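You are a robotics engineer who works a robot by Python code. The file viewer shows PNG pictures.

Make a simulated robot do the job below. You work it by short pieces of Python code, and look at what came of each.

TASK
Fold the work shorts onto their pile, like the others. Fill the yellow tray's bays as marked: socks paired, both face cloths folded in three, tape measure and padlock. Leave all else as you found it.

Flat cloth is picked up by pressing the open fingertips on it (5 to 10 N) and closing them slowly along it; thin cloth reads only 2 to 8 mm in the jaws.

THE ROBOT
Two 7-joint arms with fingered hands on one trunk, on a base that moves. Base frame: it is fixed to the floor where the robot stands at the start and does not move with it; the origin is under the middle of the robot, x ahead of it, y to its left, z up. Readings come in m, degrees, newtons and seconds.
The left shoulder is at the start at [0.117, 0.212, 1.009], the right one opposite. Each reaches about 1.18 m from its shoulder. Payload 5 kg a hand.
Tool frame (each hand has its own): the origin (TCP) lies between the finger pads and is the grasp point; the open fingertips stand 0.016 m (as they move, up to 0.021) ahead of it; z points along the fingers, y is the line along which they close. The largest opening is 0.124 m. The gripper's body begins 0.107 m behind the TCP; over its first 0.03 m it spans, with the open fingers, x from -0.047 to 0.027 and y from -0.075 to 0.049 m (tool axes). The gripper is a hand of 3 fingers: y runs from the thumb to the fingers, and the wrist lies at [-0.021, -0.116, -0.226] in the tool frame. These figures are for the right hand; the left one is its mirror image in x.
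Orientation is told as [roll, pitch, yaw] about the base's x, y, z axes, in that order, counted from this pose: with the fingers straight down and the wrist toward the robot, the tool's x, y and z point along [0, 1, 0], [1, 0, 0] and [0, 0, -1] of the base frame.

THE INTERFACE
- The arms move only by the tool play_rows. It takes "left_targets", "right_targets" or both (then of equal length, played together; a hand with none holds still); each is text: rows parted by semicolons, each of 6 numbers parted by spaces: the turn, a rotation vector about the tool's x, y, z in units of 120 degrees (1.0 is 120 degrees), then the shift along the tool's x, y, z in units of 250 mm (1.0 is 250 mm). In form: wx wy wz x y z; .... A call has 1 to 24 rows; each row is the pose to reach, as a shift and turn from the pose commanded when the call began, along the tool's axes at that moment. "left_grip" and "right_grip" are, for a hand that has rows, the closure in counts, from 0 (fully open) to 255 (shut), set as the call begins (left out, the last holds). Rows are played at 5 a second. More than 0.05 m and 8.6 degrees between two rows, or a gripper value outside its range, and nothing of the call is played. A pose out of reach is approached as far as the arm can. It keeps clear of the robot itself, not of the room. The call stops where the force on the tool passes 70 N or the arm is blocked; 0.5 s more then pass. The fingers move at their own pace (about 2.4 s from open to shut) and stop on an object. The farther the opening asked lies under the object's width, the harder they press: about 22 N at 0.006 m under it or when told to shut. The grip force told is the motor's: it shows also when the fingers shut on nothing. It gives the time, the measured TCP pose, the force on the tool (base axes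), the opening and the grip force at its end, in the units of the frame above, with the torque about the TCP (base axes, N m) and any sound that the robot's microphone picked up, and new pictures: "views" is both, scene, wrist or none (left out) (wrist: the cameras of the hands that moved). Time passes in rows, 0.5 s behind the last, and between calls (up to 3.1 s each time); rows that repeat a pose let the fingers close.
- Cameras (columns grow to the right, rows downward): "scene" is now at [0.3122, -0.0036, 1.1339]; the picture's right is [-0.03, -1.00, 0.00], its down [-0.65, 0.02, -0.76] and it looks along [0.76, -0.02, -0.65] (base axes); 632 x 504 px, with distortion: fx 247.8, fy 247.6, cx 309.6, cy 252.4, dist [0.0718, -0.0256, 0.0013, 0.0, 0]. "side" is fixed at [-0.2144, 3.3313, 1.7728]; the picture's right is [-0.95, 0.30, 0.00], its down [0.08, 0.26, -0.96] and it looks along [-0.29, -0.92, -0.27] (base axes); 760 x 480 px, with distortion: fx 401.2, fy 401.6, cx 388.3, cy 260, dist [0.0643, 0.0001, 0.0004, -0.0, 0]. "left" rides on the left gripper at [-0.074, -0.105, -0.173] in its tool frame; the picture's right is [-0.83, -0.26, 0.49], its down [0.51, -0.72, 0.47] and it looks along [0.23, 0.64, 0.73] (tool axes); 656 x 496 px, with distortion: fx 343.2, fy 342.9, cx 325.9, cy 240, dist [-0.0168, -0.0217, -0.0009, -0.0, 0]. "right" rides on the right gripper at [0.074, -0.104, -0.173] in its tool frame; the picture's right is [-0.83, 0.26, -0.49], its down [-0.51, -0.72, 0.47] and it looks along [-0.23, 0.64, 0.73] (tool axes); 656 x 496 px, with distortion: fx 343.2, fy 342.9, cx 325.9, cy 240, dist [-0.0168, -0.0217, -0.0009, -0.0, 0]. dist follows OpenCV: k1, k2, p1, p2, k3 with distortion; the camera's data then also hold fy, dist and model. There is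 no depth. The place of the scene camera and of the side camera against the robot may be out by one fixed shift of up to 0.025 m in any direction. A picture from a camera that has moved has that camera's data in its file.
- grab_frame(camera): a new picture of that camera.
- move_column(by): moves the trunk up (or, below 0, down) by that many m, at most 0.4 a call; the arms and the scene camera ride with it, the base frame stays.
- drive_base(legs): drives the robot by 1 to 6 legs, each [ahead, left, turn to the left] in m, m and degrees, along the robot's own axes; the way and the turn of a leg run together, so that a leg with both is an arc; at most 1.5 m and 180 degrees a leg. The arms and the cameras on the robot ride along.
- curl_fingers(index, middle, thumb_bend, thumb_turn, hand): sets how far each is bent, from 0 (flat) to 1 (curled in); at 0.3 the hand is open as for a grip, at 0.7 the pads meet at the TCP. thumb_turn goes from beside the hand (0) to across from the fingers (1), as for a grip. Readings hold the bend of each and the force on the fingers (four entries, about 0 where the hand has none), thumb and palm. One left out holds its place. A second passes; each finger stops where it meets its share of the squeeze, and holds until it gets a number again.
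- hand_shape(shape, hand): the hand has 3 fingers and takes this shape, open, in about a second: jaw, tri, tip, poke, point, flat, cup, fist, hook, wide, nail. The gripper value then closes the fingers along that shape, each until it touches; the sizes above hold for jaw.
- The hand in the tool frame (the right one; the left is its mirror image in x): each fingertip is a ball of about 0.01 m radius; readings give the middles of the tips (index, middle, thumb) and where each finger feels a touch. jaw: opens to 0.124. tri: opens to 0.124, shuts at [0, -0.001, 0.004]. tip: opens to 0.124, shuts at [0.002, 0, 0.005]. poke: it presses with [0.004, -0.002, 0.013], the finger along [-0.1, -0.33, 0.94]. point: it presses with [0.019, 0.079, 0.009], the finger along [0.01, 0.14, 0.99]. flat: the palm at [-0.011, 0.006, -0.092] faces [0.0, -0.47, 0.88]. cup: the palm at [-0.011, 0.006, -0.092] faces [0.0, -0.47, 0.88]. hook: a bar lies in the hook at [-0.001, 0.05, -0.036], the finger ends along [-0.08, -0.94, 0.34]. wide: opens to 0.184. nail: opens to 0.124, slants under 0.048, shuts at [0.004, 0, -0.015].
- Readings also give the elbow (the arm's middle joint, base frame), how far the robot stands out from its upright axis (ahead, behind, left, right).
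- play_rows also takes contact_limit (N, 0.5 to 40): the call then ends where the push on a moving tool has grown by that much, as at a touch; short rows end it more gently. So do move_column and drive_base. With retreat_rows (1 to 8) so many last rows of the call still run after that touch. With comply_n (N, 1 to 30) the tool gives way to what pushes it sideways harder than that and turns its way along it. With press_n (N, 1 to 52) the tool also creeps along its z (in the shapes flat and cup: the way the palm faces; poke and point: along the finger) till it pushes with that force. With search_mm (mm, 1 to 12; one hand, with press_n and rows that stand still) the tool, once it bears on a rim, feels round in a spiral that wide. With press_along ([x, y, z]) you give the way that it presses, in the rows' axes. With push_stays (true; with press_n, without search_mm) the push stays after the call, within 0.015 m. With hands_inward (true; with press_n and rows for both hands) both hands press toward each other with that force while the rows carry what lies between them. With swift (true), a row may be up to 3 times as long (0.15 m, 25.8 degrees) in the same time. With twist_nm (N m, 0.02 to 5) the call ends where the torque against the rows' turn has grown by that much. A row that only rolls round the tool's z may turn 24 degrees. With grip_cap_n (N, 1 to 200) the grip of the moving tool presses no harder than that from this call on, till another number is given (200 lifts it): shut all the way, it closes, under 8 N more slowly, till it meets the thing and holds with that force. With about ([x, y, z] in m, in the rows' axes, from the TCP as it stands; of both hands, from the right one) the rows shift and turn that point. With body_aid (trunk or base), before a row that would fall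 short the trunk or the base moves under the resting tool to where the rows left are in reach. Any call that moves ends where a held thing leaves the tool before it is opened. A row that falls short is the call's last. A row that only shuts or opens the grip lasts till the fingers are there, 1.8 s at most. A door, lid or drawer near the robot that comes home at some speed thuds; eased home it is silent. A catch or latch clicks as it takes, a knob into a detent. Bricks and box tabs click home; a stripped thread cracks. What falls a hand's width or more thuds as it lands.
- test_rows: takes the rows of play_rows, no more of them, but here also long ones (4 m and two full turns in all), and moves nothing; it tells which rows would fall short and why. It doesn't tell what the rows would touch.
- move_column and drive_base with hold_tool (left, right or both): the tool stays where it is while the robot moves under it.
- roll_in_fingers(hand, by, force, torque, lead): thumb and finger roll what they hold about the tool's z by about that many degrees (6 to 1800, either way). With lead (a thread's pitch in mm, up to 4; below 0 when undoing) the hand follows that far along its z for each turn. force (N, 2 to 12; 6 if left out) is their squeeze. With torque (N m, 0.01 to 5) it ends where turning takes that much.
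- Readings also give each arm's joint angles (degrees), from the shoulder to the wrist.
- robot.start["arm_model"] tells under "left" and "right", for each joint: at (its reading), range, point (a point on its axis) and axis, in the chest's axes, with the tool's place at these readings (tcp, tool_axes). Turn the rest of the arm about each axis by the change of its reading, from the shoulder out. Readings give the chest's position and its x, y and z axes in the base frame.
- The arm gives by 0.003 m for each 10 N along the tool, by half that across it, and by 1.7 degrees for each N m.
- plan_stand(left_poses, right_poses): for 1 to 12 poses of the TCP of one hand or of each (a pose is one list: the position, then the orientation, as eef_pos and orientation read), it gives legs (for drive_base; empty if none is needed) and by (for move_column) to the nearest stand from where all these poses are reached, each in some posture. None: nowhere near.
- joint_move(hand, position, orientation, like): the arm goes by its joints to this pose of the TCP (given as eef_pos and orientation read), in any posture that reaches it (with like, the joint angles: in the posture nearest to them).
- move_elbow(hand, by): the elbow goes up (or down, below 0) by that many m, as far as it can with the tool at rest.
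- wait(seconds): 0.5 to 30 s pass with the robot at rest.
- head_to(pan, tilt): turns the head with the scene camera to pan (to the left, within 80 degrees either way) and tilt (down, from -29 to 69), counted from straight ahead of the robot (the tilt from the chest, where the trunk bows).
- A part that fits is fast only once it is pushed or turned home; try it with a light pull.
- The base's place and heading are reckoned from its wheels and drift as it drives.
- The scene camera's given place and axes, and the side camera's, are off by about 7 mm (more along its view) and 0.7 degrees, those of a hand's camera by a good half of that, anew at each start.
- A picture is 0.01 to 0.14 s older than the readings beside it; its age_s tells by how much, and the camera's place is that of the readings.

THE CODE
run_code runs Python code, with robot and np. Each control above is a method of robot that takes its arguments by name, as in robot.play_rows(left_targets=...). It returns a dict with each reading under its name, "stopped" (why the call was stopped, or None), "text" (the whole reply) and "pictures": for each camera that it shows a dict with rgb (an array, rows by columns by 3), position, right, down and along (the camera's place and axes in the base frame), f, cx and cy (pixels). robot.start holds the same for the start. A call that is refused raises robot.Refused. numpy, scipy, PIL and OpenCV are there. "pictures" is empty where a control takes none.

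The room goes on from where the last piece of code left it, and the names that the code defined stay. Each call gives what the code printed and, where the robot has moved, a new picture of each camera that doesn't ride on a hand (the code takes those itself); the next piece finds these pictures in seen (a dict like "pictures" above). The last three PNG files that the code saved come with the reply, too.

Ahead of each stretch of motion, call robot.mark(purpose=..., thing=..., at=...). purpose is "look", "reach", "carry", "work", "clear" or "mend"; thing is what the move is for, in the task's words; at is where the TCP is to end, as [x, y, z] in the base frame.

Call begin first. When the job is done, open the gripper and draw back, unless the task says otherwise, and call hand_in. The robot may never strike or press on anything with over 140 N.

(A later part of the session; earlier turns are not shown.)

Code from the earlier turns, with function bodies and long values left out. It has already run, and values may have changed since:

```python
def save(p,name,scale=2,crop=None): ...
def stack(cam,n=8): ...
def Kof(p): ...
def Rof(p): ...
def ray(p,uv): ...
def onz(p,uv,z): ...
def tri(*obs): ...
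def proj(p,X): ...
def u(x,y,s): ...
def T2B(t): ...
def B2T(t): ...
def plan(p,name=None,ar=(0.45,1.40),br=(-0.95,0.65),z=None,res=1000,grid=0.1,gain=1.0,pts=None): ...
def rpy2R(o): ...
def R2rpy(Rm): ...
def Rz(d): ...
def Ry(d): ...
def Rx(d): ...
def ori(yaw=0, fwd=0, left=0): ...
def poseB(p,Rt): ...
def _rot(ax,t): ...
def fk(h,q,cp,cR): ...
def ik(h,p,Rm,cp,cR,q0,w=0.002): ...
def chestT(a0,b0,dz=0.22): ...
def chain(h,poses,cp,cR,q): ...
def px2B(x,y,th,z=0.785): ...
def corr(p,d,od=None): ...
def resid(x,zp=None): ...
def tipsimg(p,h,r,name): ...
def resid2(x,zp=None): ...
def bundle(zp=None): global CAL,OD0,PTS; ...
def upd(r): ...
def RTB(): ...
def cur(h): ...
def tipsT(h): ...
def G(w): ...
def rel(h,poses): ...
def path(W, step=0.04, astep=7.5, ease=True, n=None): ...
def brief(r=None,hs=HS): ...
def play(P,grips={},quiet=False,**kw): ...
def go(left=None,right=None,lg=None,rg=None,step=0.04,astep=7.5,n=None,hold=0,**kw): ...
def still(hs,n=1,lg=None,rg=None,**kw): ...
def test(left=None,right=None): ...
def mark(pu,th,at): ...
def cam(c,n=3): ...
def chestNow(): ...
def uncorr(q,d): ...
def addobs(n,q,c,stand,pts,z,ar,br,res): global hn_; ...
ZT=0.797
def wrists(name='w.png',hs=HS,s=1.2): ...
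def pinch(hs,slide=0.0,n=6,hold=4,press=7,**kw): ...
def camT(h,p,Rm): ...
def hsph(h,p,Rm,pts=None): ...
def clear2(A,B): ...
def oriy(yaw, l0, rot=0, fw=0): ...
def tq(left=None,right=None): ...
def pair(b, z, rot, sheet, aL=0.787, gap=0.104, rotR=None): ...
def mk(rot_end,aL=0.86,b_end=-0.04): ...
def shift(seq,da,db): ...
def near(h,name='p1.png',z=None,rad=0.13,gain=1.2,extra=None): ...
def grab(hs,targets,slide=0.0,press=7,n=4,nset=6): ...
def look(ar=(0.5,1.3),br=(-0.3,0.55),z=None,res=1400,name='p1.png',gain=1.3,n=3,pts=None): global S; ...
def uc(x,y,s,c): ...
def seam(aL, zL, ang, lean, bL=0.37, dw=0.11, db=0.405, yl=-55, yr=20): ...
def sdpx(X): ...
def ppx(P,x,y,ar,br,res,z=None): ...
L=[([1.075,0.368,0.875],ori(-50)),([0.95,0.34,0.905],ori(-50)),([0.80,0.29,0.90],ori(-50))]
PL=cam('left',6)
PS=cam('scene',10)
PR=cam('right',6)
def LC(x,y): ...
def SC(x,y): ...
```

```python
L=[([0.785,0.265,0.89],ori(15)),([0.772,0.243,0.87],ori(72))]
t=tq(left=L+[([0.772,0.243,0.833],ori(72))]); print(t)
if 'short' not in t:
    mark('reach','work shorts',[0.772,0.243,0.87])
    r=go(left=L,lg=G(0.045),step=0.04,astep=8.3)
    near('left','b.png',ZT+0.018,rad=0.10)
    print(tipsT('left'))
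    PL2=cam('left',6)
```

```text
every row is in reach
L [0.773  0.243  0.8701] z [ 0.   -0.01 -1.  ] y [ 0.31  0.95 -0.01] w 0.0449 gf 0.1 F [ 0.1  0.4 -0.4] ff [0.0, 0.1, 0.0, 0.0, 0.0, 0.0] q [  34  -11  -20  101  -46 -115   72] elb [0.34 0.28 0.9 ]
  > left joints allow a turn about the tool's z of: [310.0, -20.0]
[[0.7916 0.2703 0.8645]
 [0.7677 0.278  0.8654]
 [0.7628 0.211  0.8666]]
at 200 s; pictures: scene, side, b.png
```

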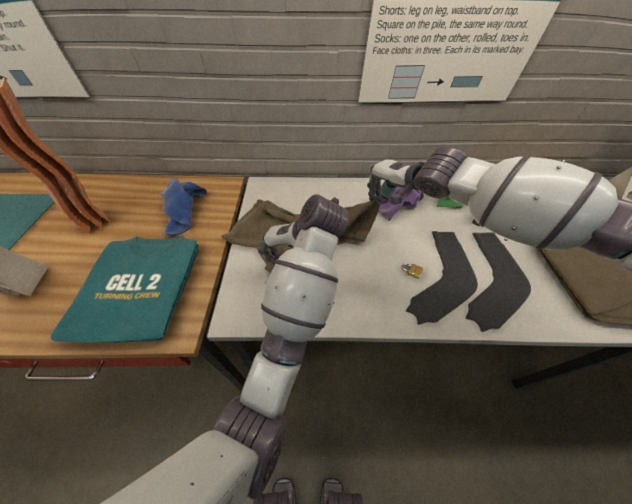

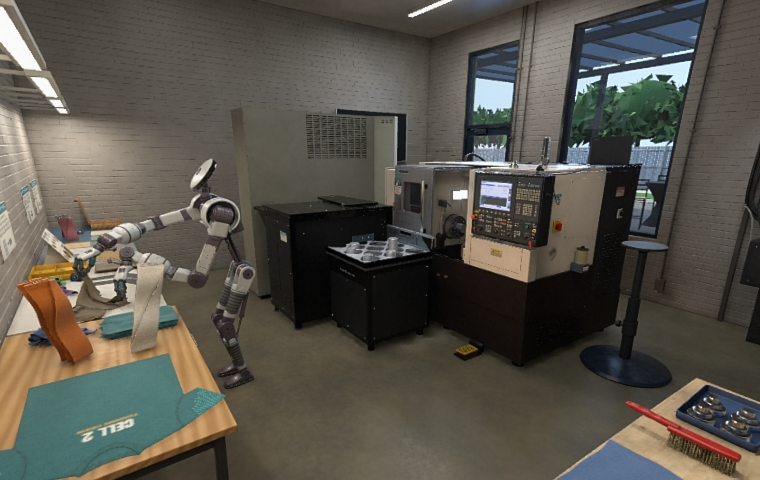

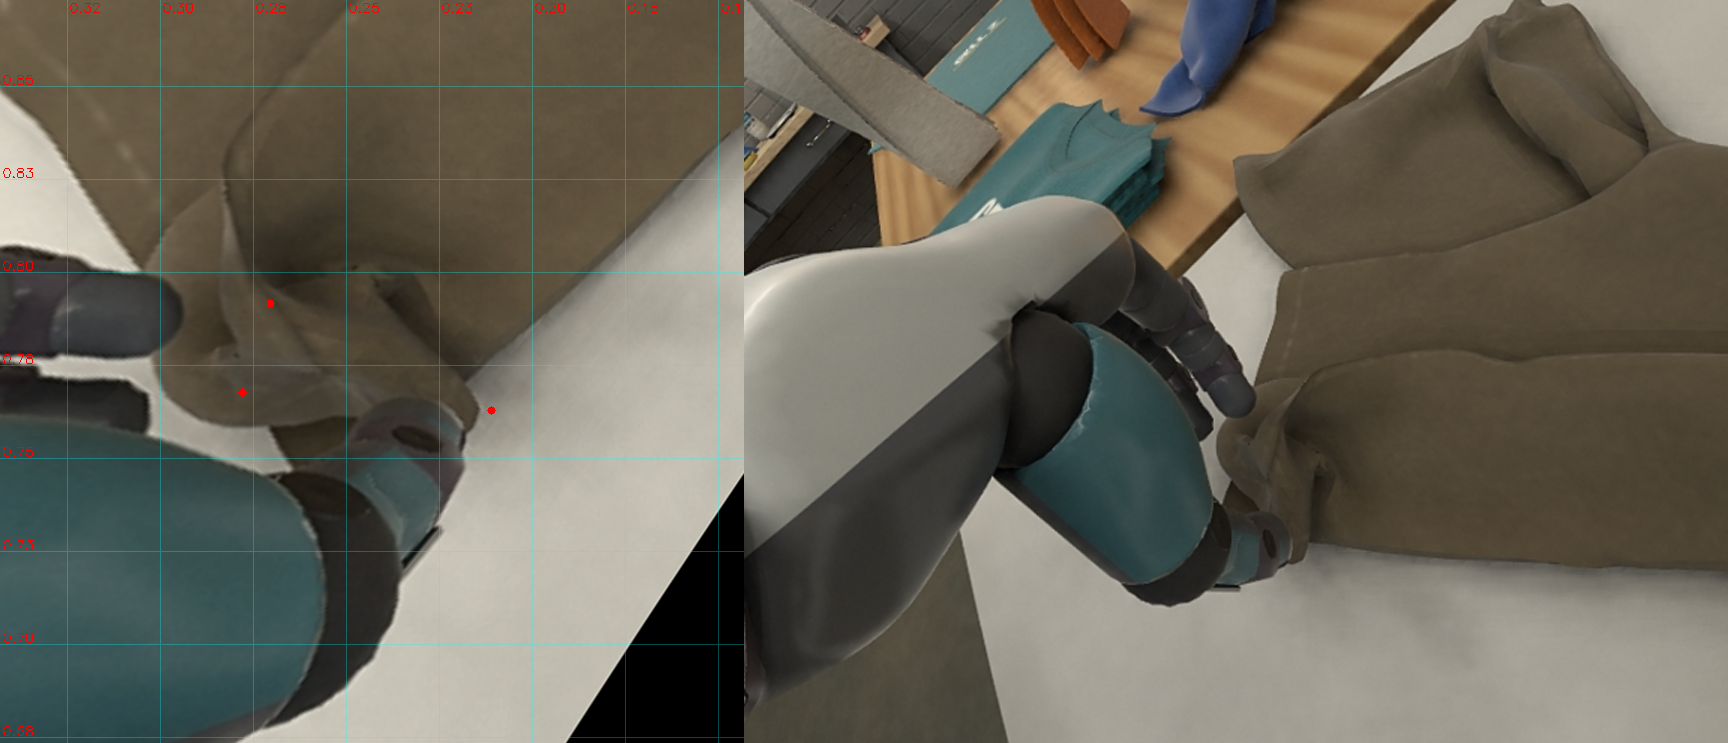

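```python
save(PL2,'a.png',7,crop=(290,230,430,400))
for z in (0.0,0.015,0.03):
    pass
A=plan(PL,'b.png',ar=(0.72,0.88),br=(0.18,0.34),z=ZT+0.03,res=5000,grid=0.02,gain=1.6)
B=plan(PL2,'c.png',ar=(0.72,0.88),br=(0.18,0.34),z=ZT+0.03,res=5000,grid=0.02,gain=1.6)
```

```text
at 200 s; pictures: a.png, b.png, c.png
```

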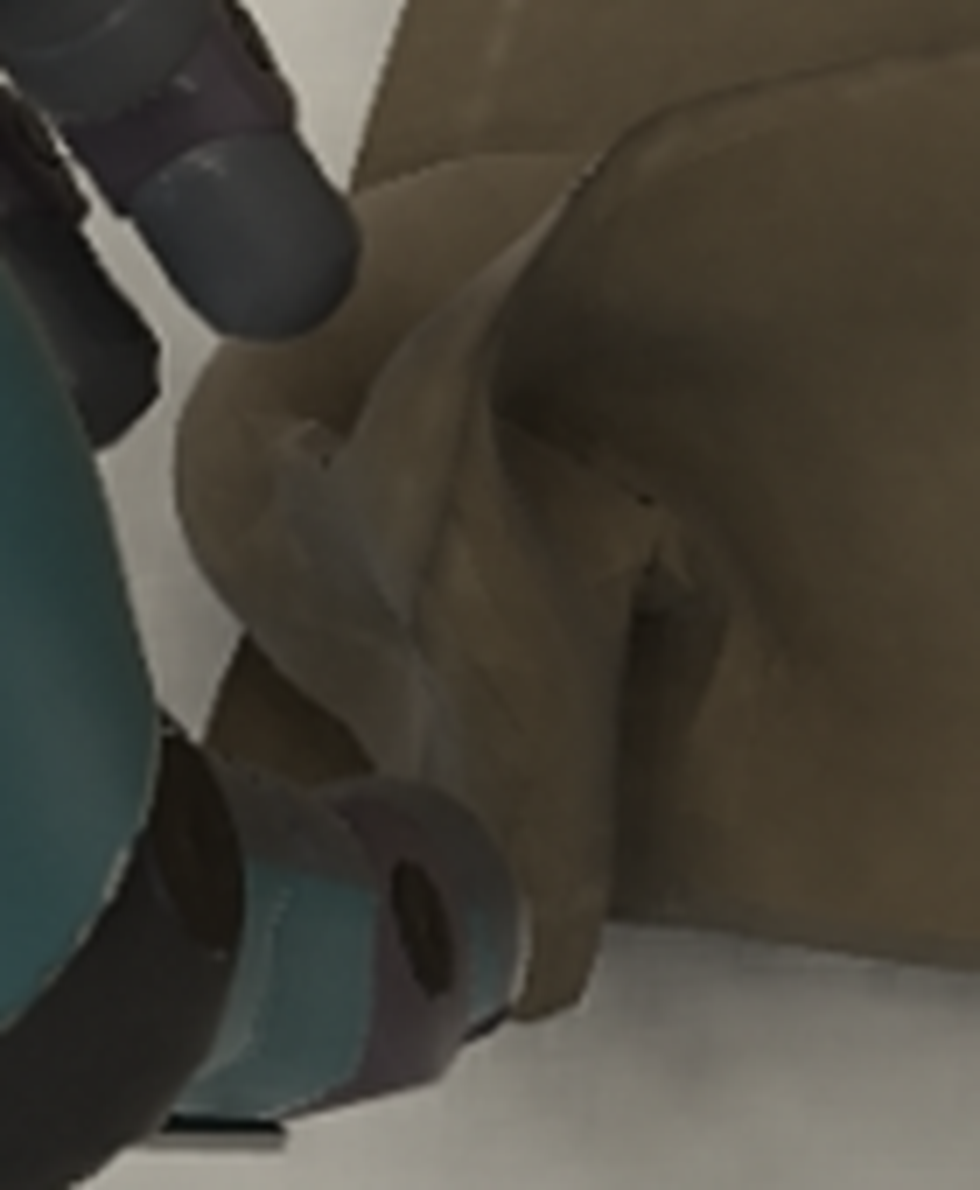

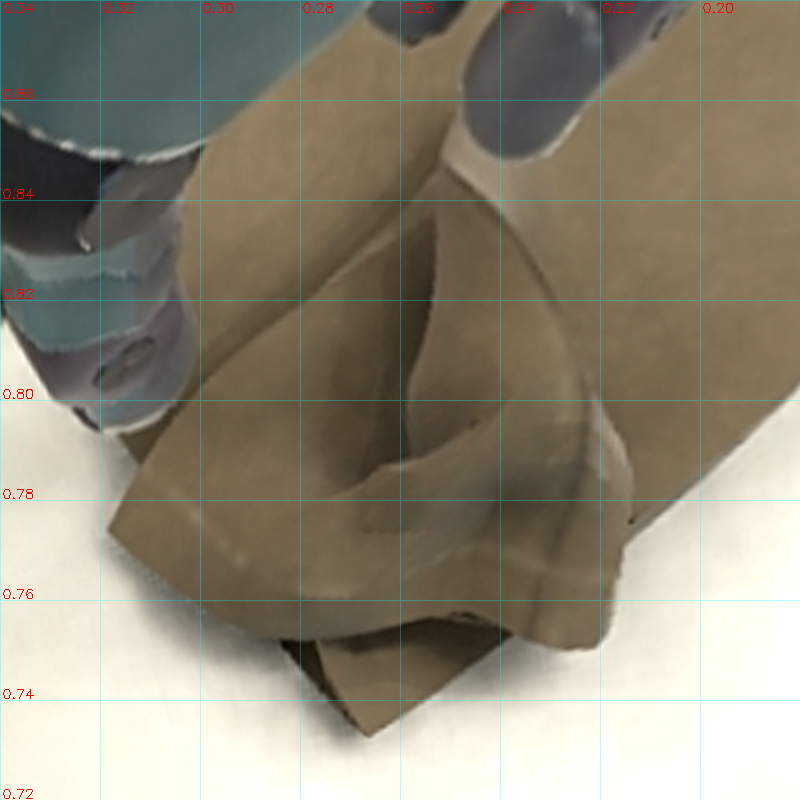

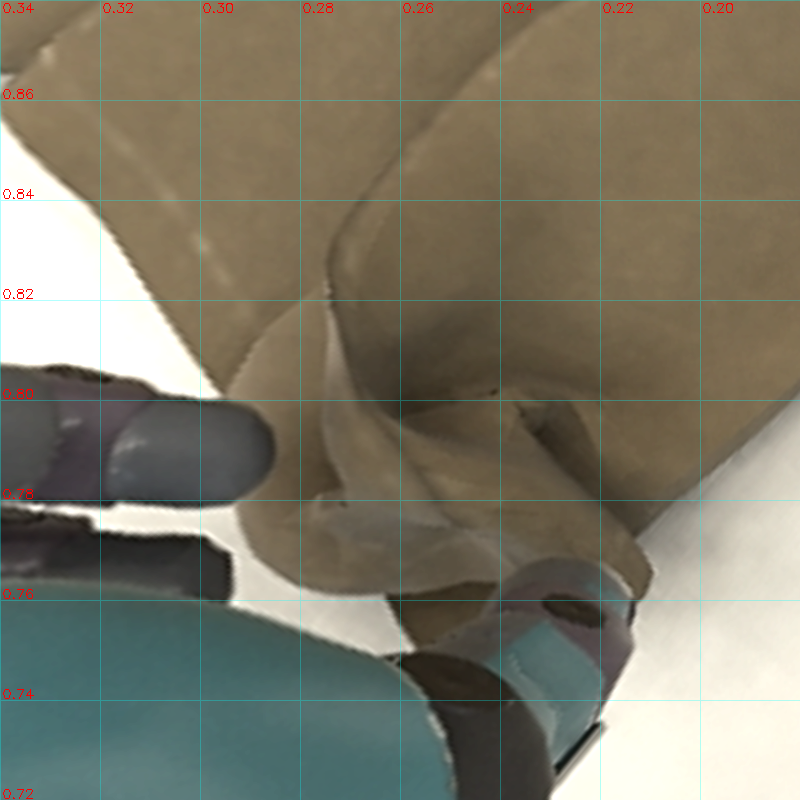

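```python
def L2(x,y): return (290+(x+.5)/7-.5,230+(y+.5)/7-.5)
for n,l,s in [('dot',(455,320),(328,462)),('seamJ',(560,215),(415,630)),('seamJ2',(470,195),(445,520)),('seamfold',(175,308),(590,170)),('tip',(765,215),(585,1000)),('hem arch',(682,400),(330,720))]:
    X,e=tri((PL,LC(*l)),(PL2,L2(*s))); print(n,np.round(B2T(X),4),e)
```

```text
dot [0.7828 0.2536 0.8526] [0.0001, 0.0001]
seamJ [0.7762 0.2349 0.8481] [0.003, 0.003]
seamJ2 [0.7864 0.2365 0.8563] [0.0023, 0.0023]
seamfold [0.8236 0.2583 0.8549] [0.0042, 0.0042]
tip [0.7596 0.2147 0.808 ] [0.0034, 0.0034]
hem arch [0.7601 0.2508 0.821 ] [0.0016, 0.0016]
at 200 s; pictures: none, as the robot has not moved
```

```python
mark('reach','work shorts',[0.774,0.238,0.836])
r=go(left=[([0.774,0.238,0.836],ori(72))],step=0.015,quiet=True)
r=still(['left'],n=5,lg=255)
mark('work','work shorts',[0.78,0.27,0.90])
r=go(left=[([0.776,0.245,0.865],ori(65)),([0.785,0.29,0.905],ori(30))],step=0.025,astep=7)
look((0.5,1.3),(-0.3,0.6),name='a.png',res=1200)
wrists('b.png')
```

```text
L [0.7731 0.2379 0.8369] z [-0.  0. -1.] y [0.31 0.95 0.  ] w 0.0 gf 0.1 F [-0.3  0.2 -0.4] ff [0.0, 0.0, 0.1, 0.0, 0.0, 0.0] q [  34   -7  -24   98  -40 -115   78] elb [0.35 0.31 0.9 ]
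  > left_mean force: [-0.27, 0.18, -0.37]
  > right_mean force: [0.09, 0.7, -0.42]
  > left joints allow a turn about the tool's z of: [310.0, -20.0]
L [0.7852 0.2903 0.9054] z [ 0.  0. -1.] y [0.87 0.5  0.  ] w 0.0 gf 22.5 F [ 0.1  0.4 -0.7] ff [0.0, 0.0, 0.0, 0.1, 0.0, 0.1] q [  35   10  -25  114  -13 -105   49] elb [0.35 0.45 0.9 ]
  > left joints allow a turn about the tool's z of: [260.0, -60.0]
at 205 s; pictures: scene, side, a.png, b.png
```

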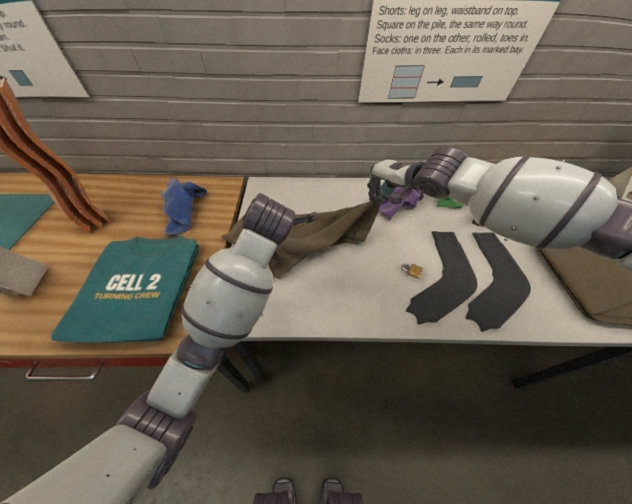

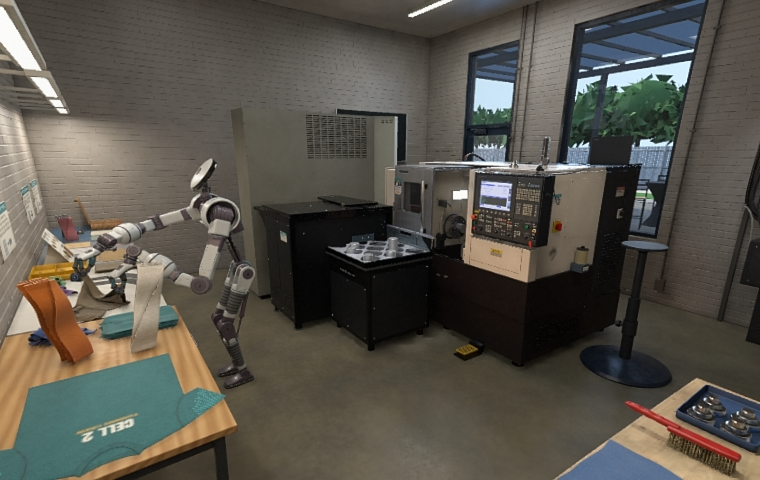

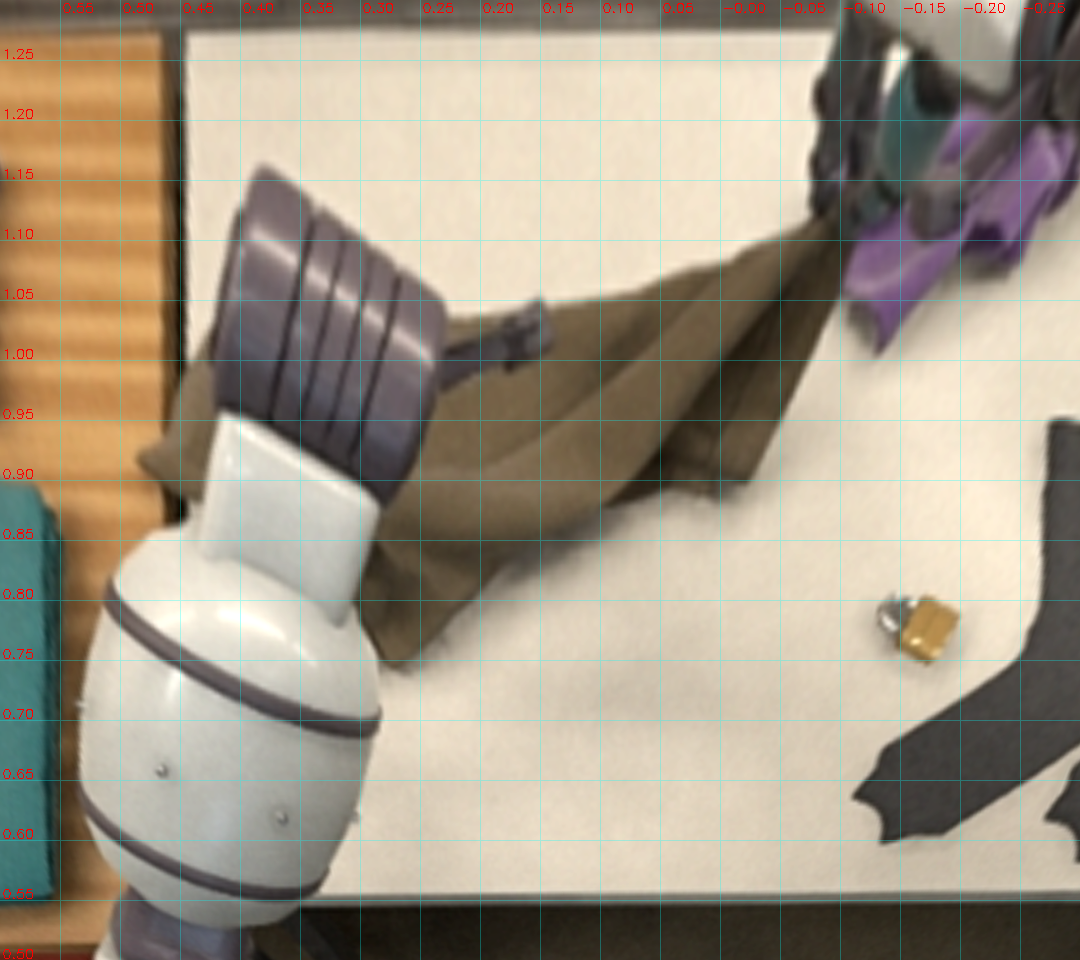

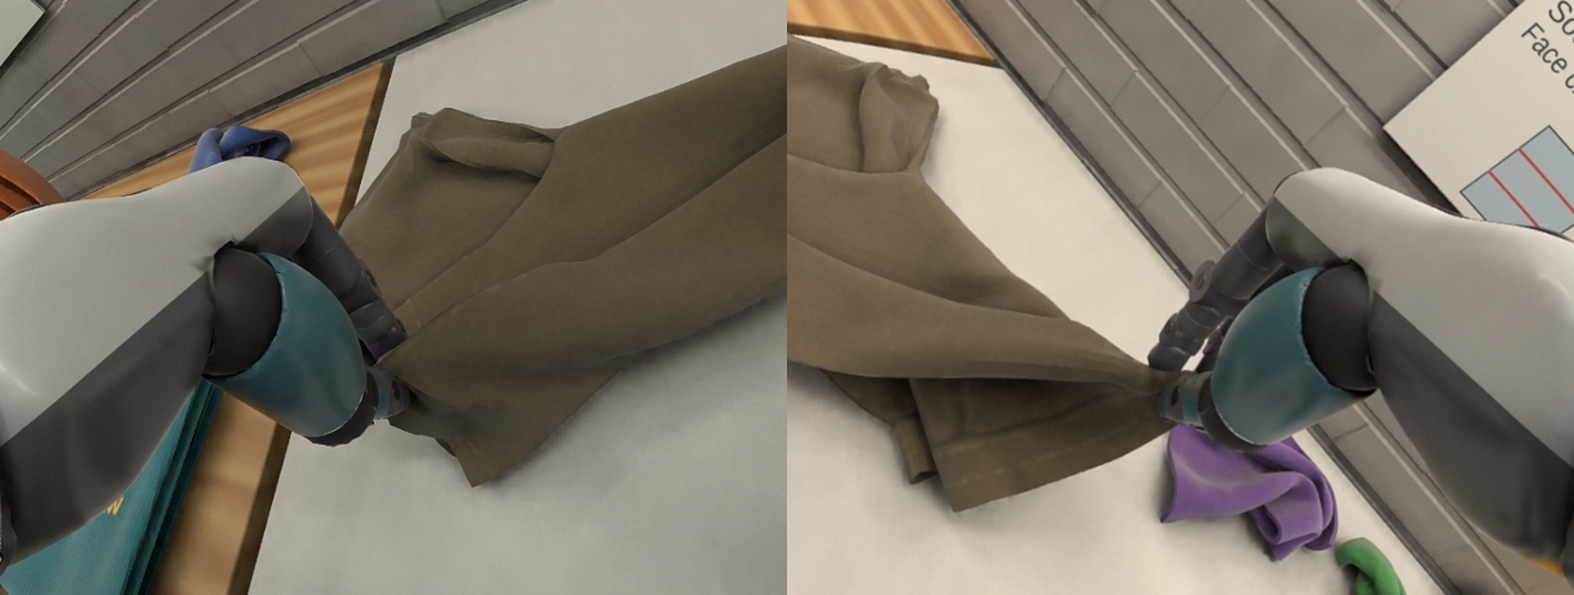

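```python
L=[([0.83,0.345,0.99],ori(5)),([0.92,0.38,1.07],ori(-8)),([1.03,0.385,1.10],ori(-8))]
R=[([0.96,-0.045,0.97],ori(25,10)),([1.0,-0.035,0.99],ori(22,5)),([1.06,-0.03,1.0],ori(20,0))]
L2_=[([1.14,0.385,1.10],ori(-8,-10))]; R2_=[([1.11,-0.03,0.985],ori(20,-10))]
print(tq(left=L+L2_,right=R+R2_))
mark('work','work shorts',[1.03,0.385,1.10])
r=go(left=L,right=R,step=0.03,astep=6)
look((0.5,1.3),(-0.3,0.6),name='a.png',res=1200)
wrists('b.png')
```

```text
every row is in reach
L [1.0307 0.385  1.0987] z [-0. -0. -1.] y [ 0.99 -0.13 -0.  ] w 0.0 gf 21.9 F [ 0.5 -0.5 -1. ] ff [0.0, 0.0, 0.0, 0.1, 0.0, 0.0] q [ 69  19 -19  80  27 -89   9] elb [0.56 0.52 1.09]
R [ 1.0601 -0.0304  0.9994] z [-0.  0. -1.] y [0.94 0.34 0.  ] w 0.0 gf 21.5 F [ 0.2  0.9 -0.6] ff [0.1, 0.0, 0.0, 0.0, 0.0, 0.0] q [ 91  36 -78  70  68 -53  16] elb [ 0.57 -0.3   1.24]
  > left joints allow a turn about the tool's z of: [100.0, -130.0]
  > right joints allow a turn about the tool's z of: [120.0, -70.0]
at 210 s; pictures: scene, side, a.png, b.png
```

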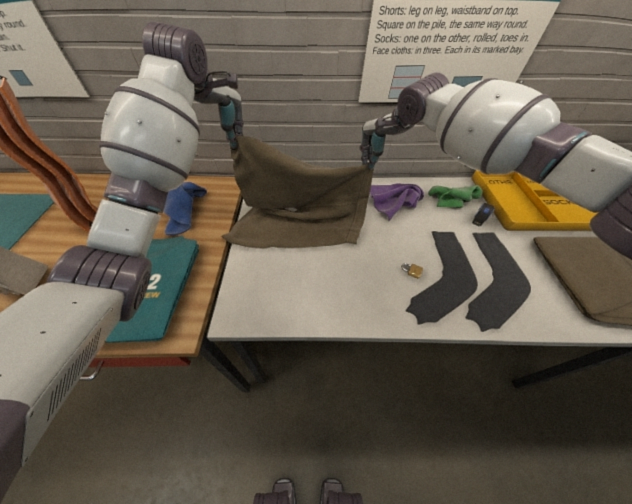

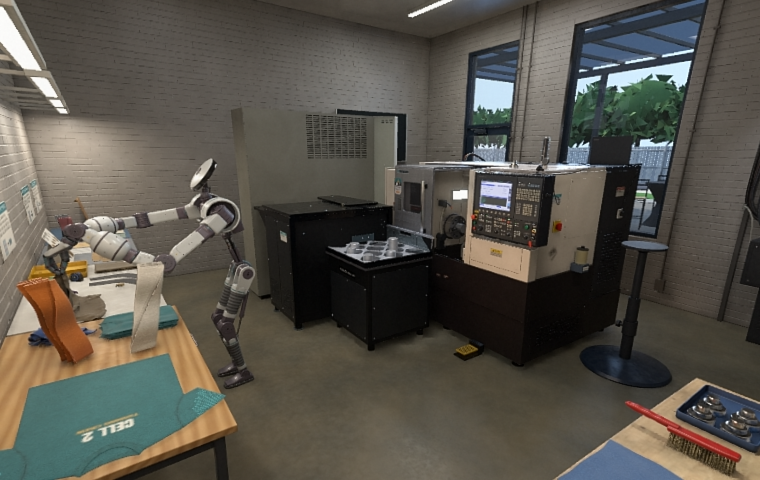

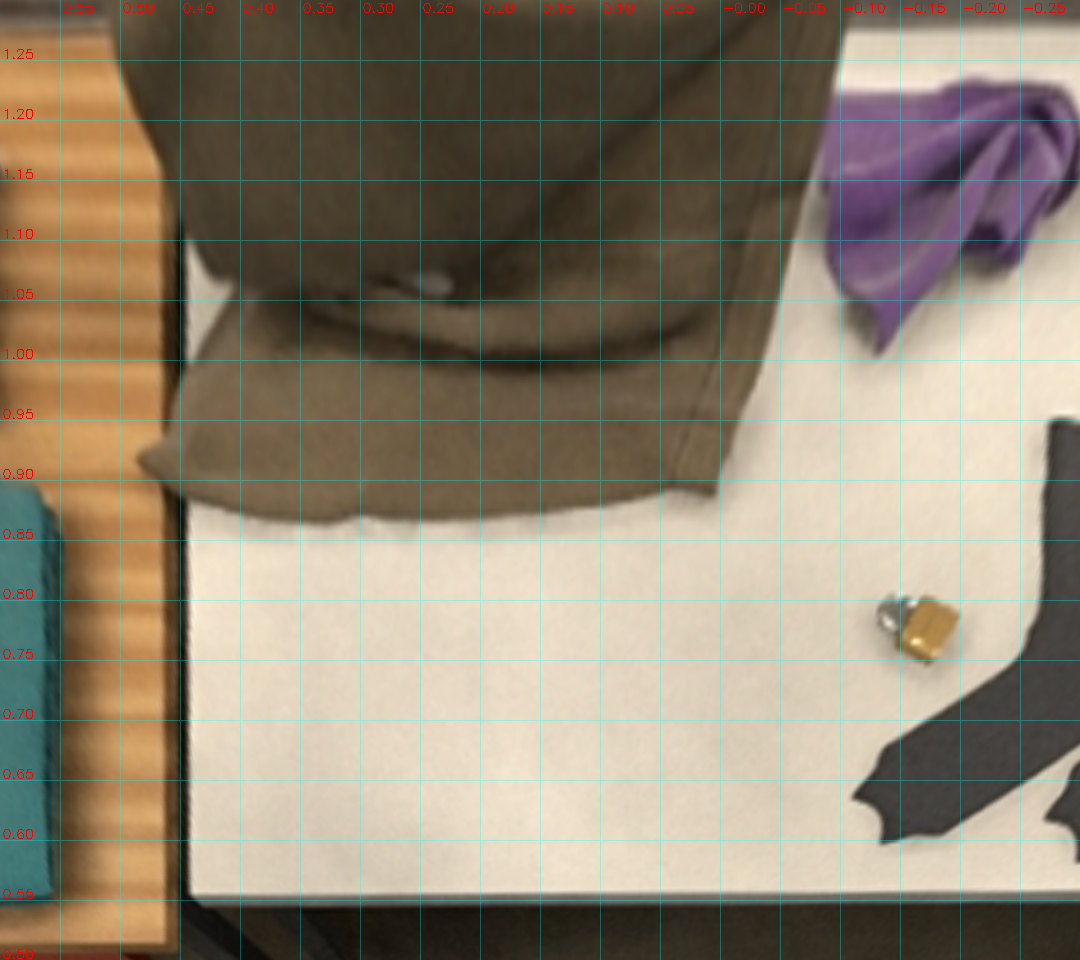

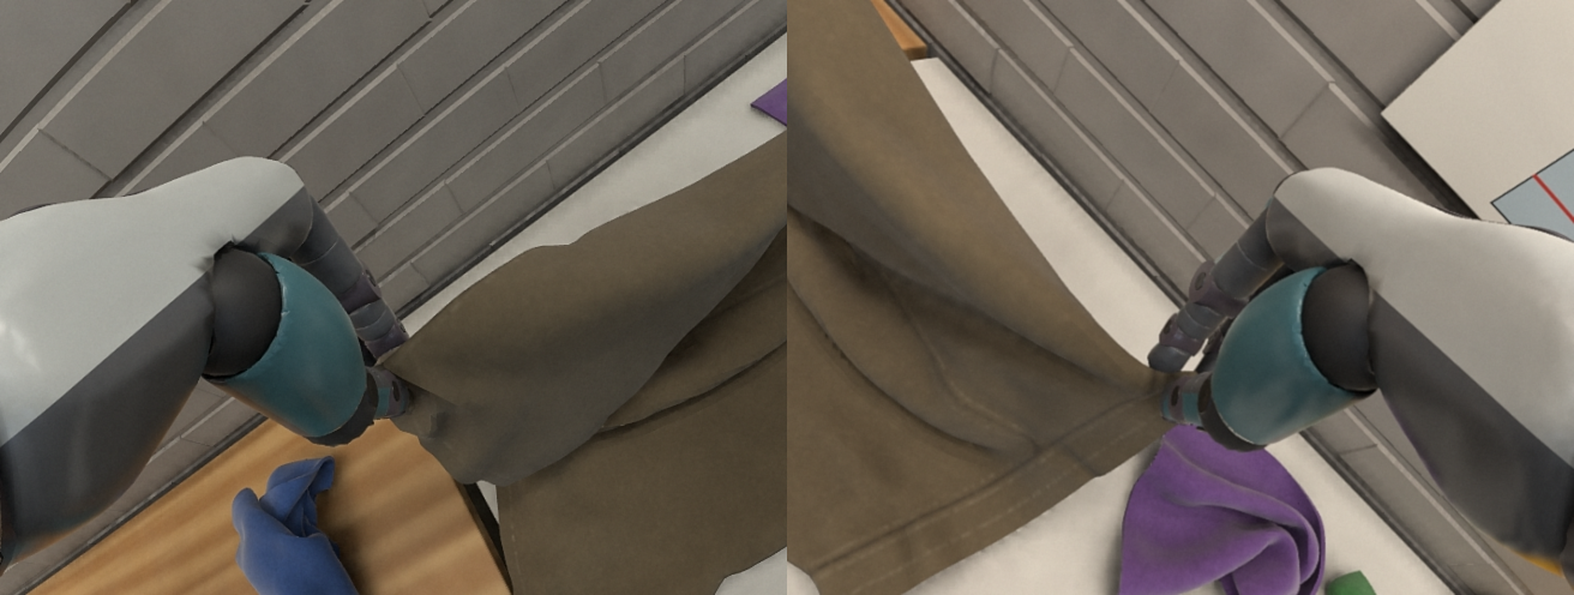

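```python
L=[([1.10,0.395,1.115],ori(-8,0)),([1.17,0.395,1.115],ori(-8,0))]
R=[([1.10,-0.035,1.0],ori(20,0)),([1.14,-0.04,0.995],ori(20,0))]
t=tq(left=L,right=R);print(t)
if 'short' not in t:
    mark('work','work shorts',[1.17,0.395,1.115])
    r=go(left=L,right=R,step=0.025,astep=6)
    look((0.5,1.3),(-0.3,0.6),name='a.png',res=1200)
    wrists('b.png')
    save(cam('scene',8),'c.png',6,crop=(205,110,405,260))
```

```text
every row is in reach
L [1.1691 0.3934 1.1153] z [-0.  0. -1.] y [ 0.99 -0.14 -0.  ] w 0.0 gf 21.9 F [ 0.  -1.9 -1.1] ff [0.0, 0.1, 0.0, 0.1, 0.0, 0.0] q [ 89  11 -21  40  27 -73  -3] elb [0.63 0.46 1.23]
R [ 1.1396 -0.0397  0.995 ] z [-0. -0. -1.] y [ 0.94  0.34 -0.  ] w 0.0 gf 21.6 F [ 0.3  2.4 -0.1] ff [0.0, 0.1, 0.0, 0.0, 0.1, 0.1] q [ 93  25 -75  46  75 -51   0] elb [ 0.61 -0.22  1.24]
  > left joints allow a turn about the tool's z of: [20.0, -60.0]
  > right joints allow a turn about the tool's z of: [90.0, -30.0]
at 216 s; pictures: scene, side, a.png, b.png, c.png
```

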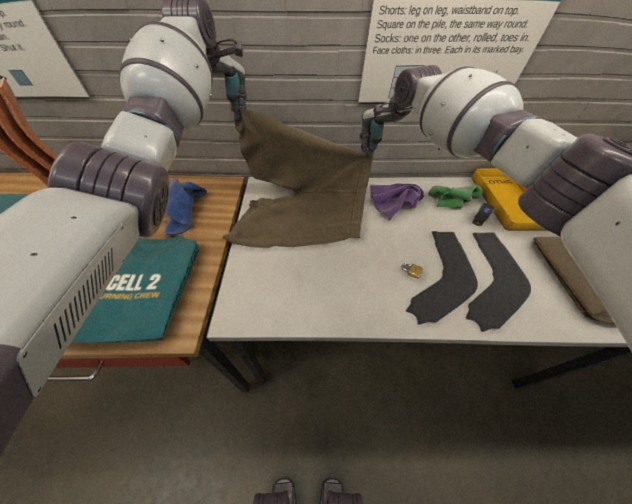

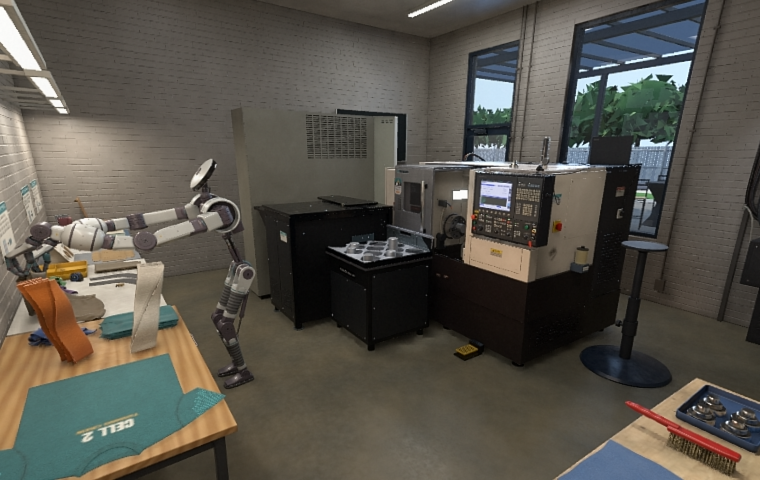

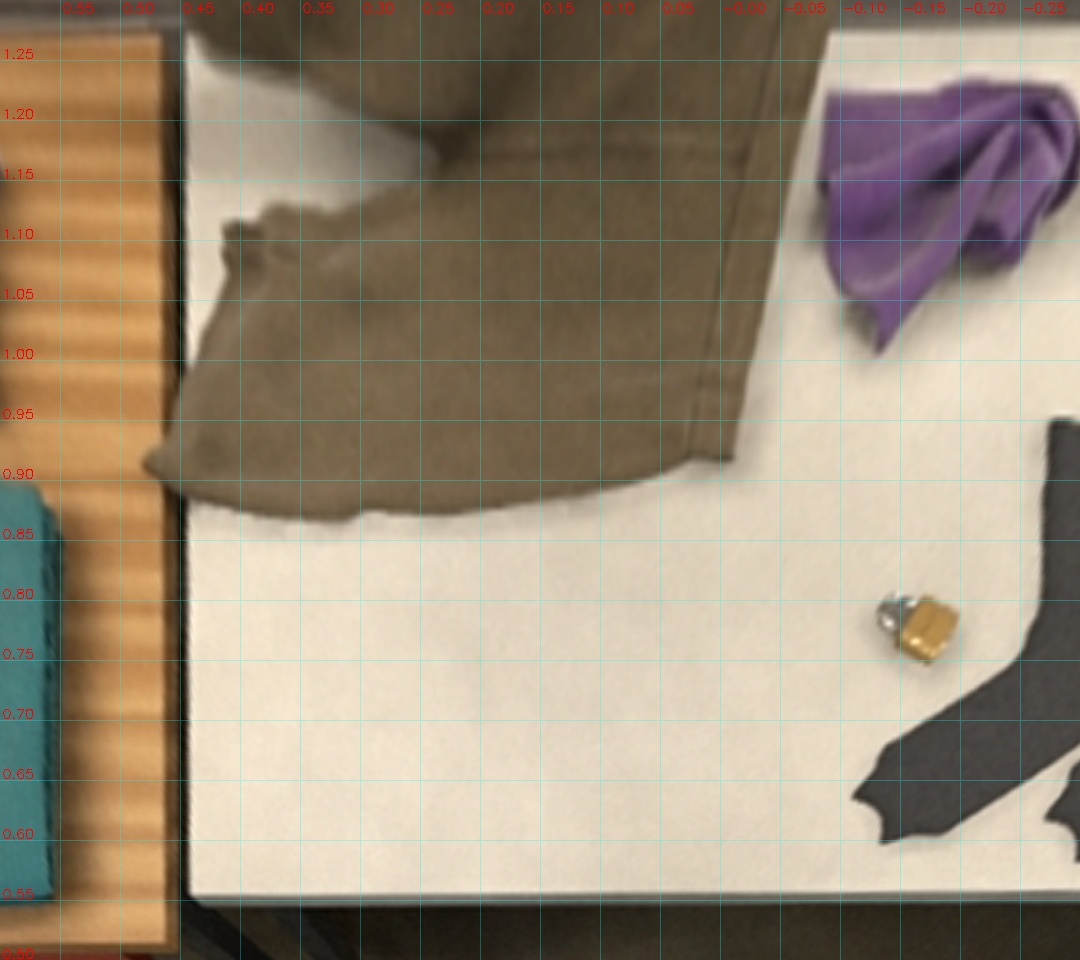

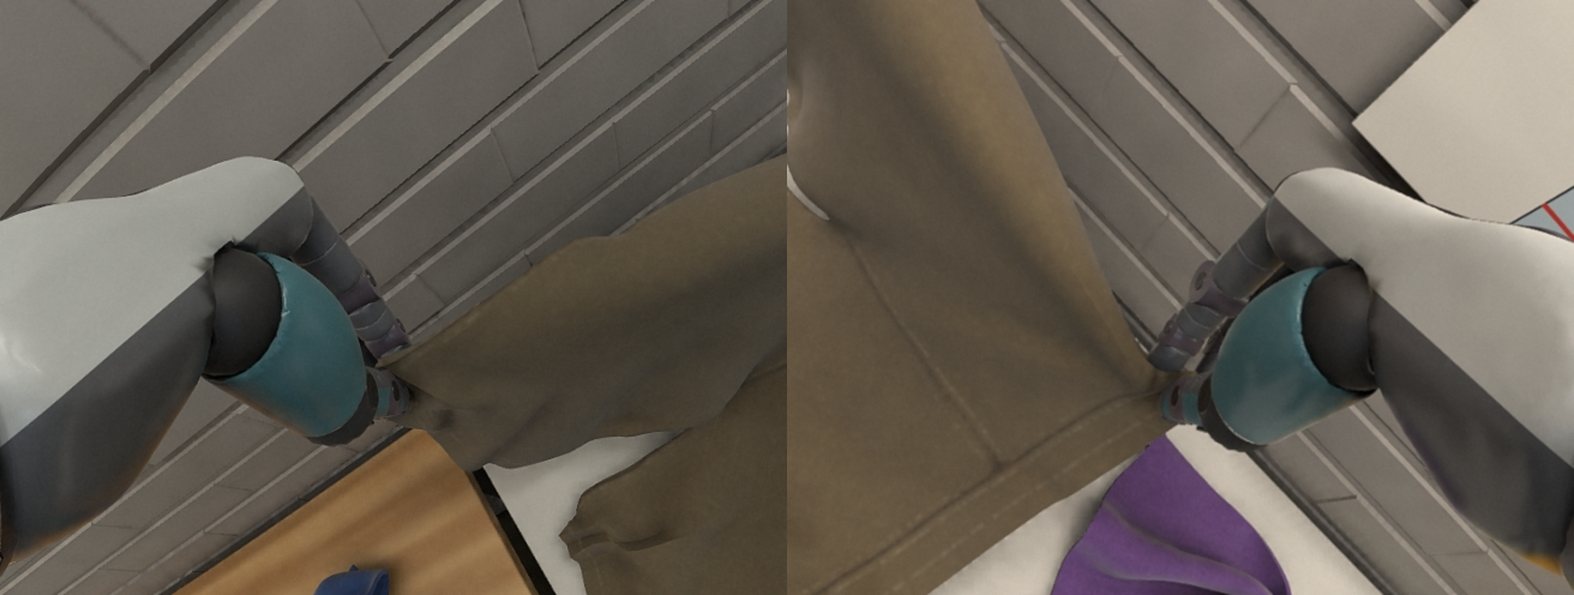

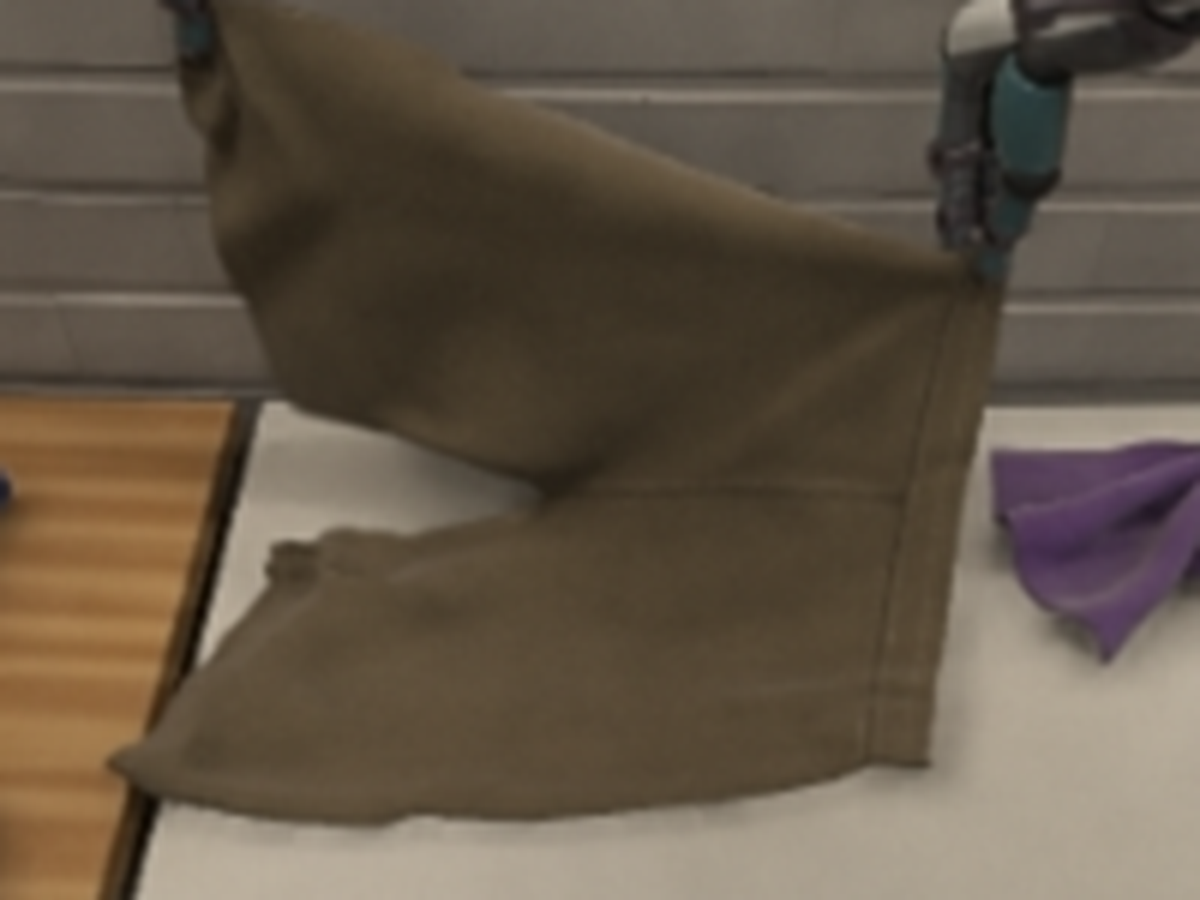

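```python
L=[([1.115,0.41,1.075],ori(-8,5))]
R=[([1.10,-0.025,0.98],ori(20,5))]
mark('work','work shorts',[1.115,0.41,1.075])
r=go(left=L,right=R,step=0.02,astep=6)
wrists('b.png')
PS=cam('scene',8);PL=cam('left',4)
save(PS,'c.png',6,crop=(205,110,405,260))
```

```text
L [1.1152 0.4111 1.0755] z [ 0.09  0.   -1.  ] y [ 0.99 -0.14  0.09] w 0.0 gf 22.1 F [ 0.5 -1.1 -1.3] ff [0.1, 0.0, 0.0, 0.0, 0.0, 0.0] q [ 74  17 -20  64  26 -75   2] elb [0.58 0.51 1.12]
R [ 1.1008 -0.0255  0.9797] z [ 0.09 -0.   -1.  ] y [0.94 0.34 0.08] w 0.0 gf 21.8 F [ 0.5  1.1 -0.2] ff [0.0, 0.0, 0.1, 0.0, 0.0, 0.0] q [ 91  33 -79  63  66 -46  14] elb [ 0.58 -0.27  1.23]
  > left joints allow a turn about the tool's z of: [60.0, -100.0]
  > right joints allow a turn about the tool's z of: [110.0, -60.0]
at 218 s; pictures: scene, side, b.png, c.png
```

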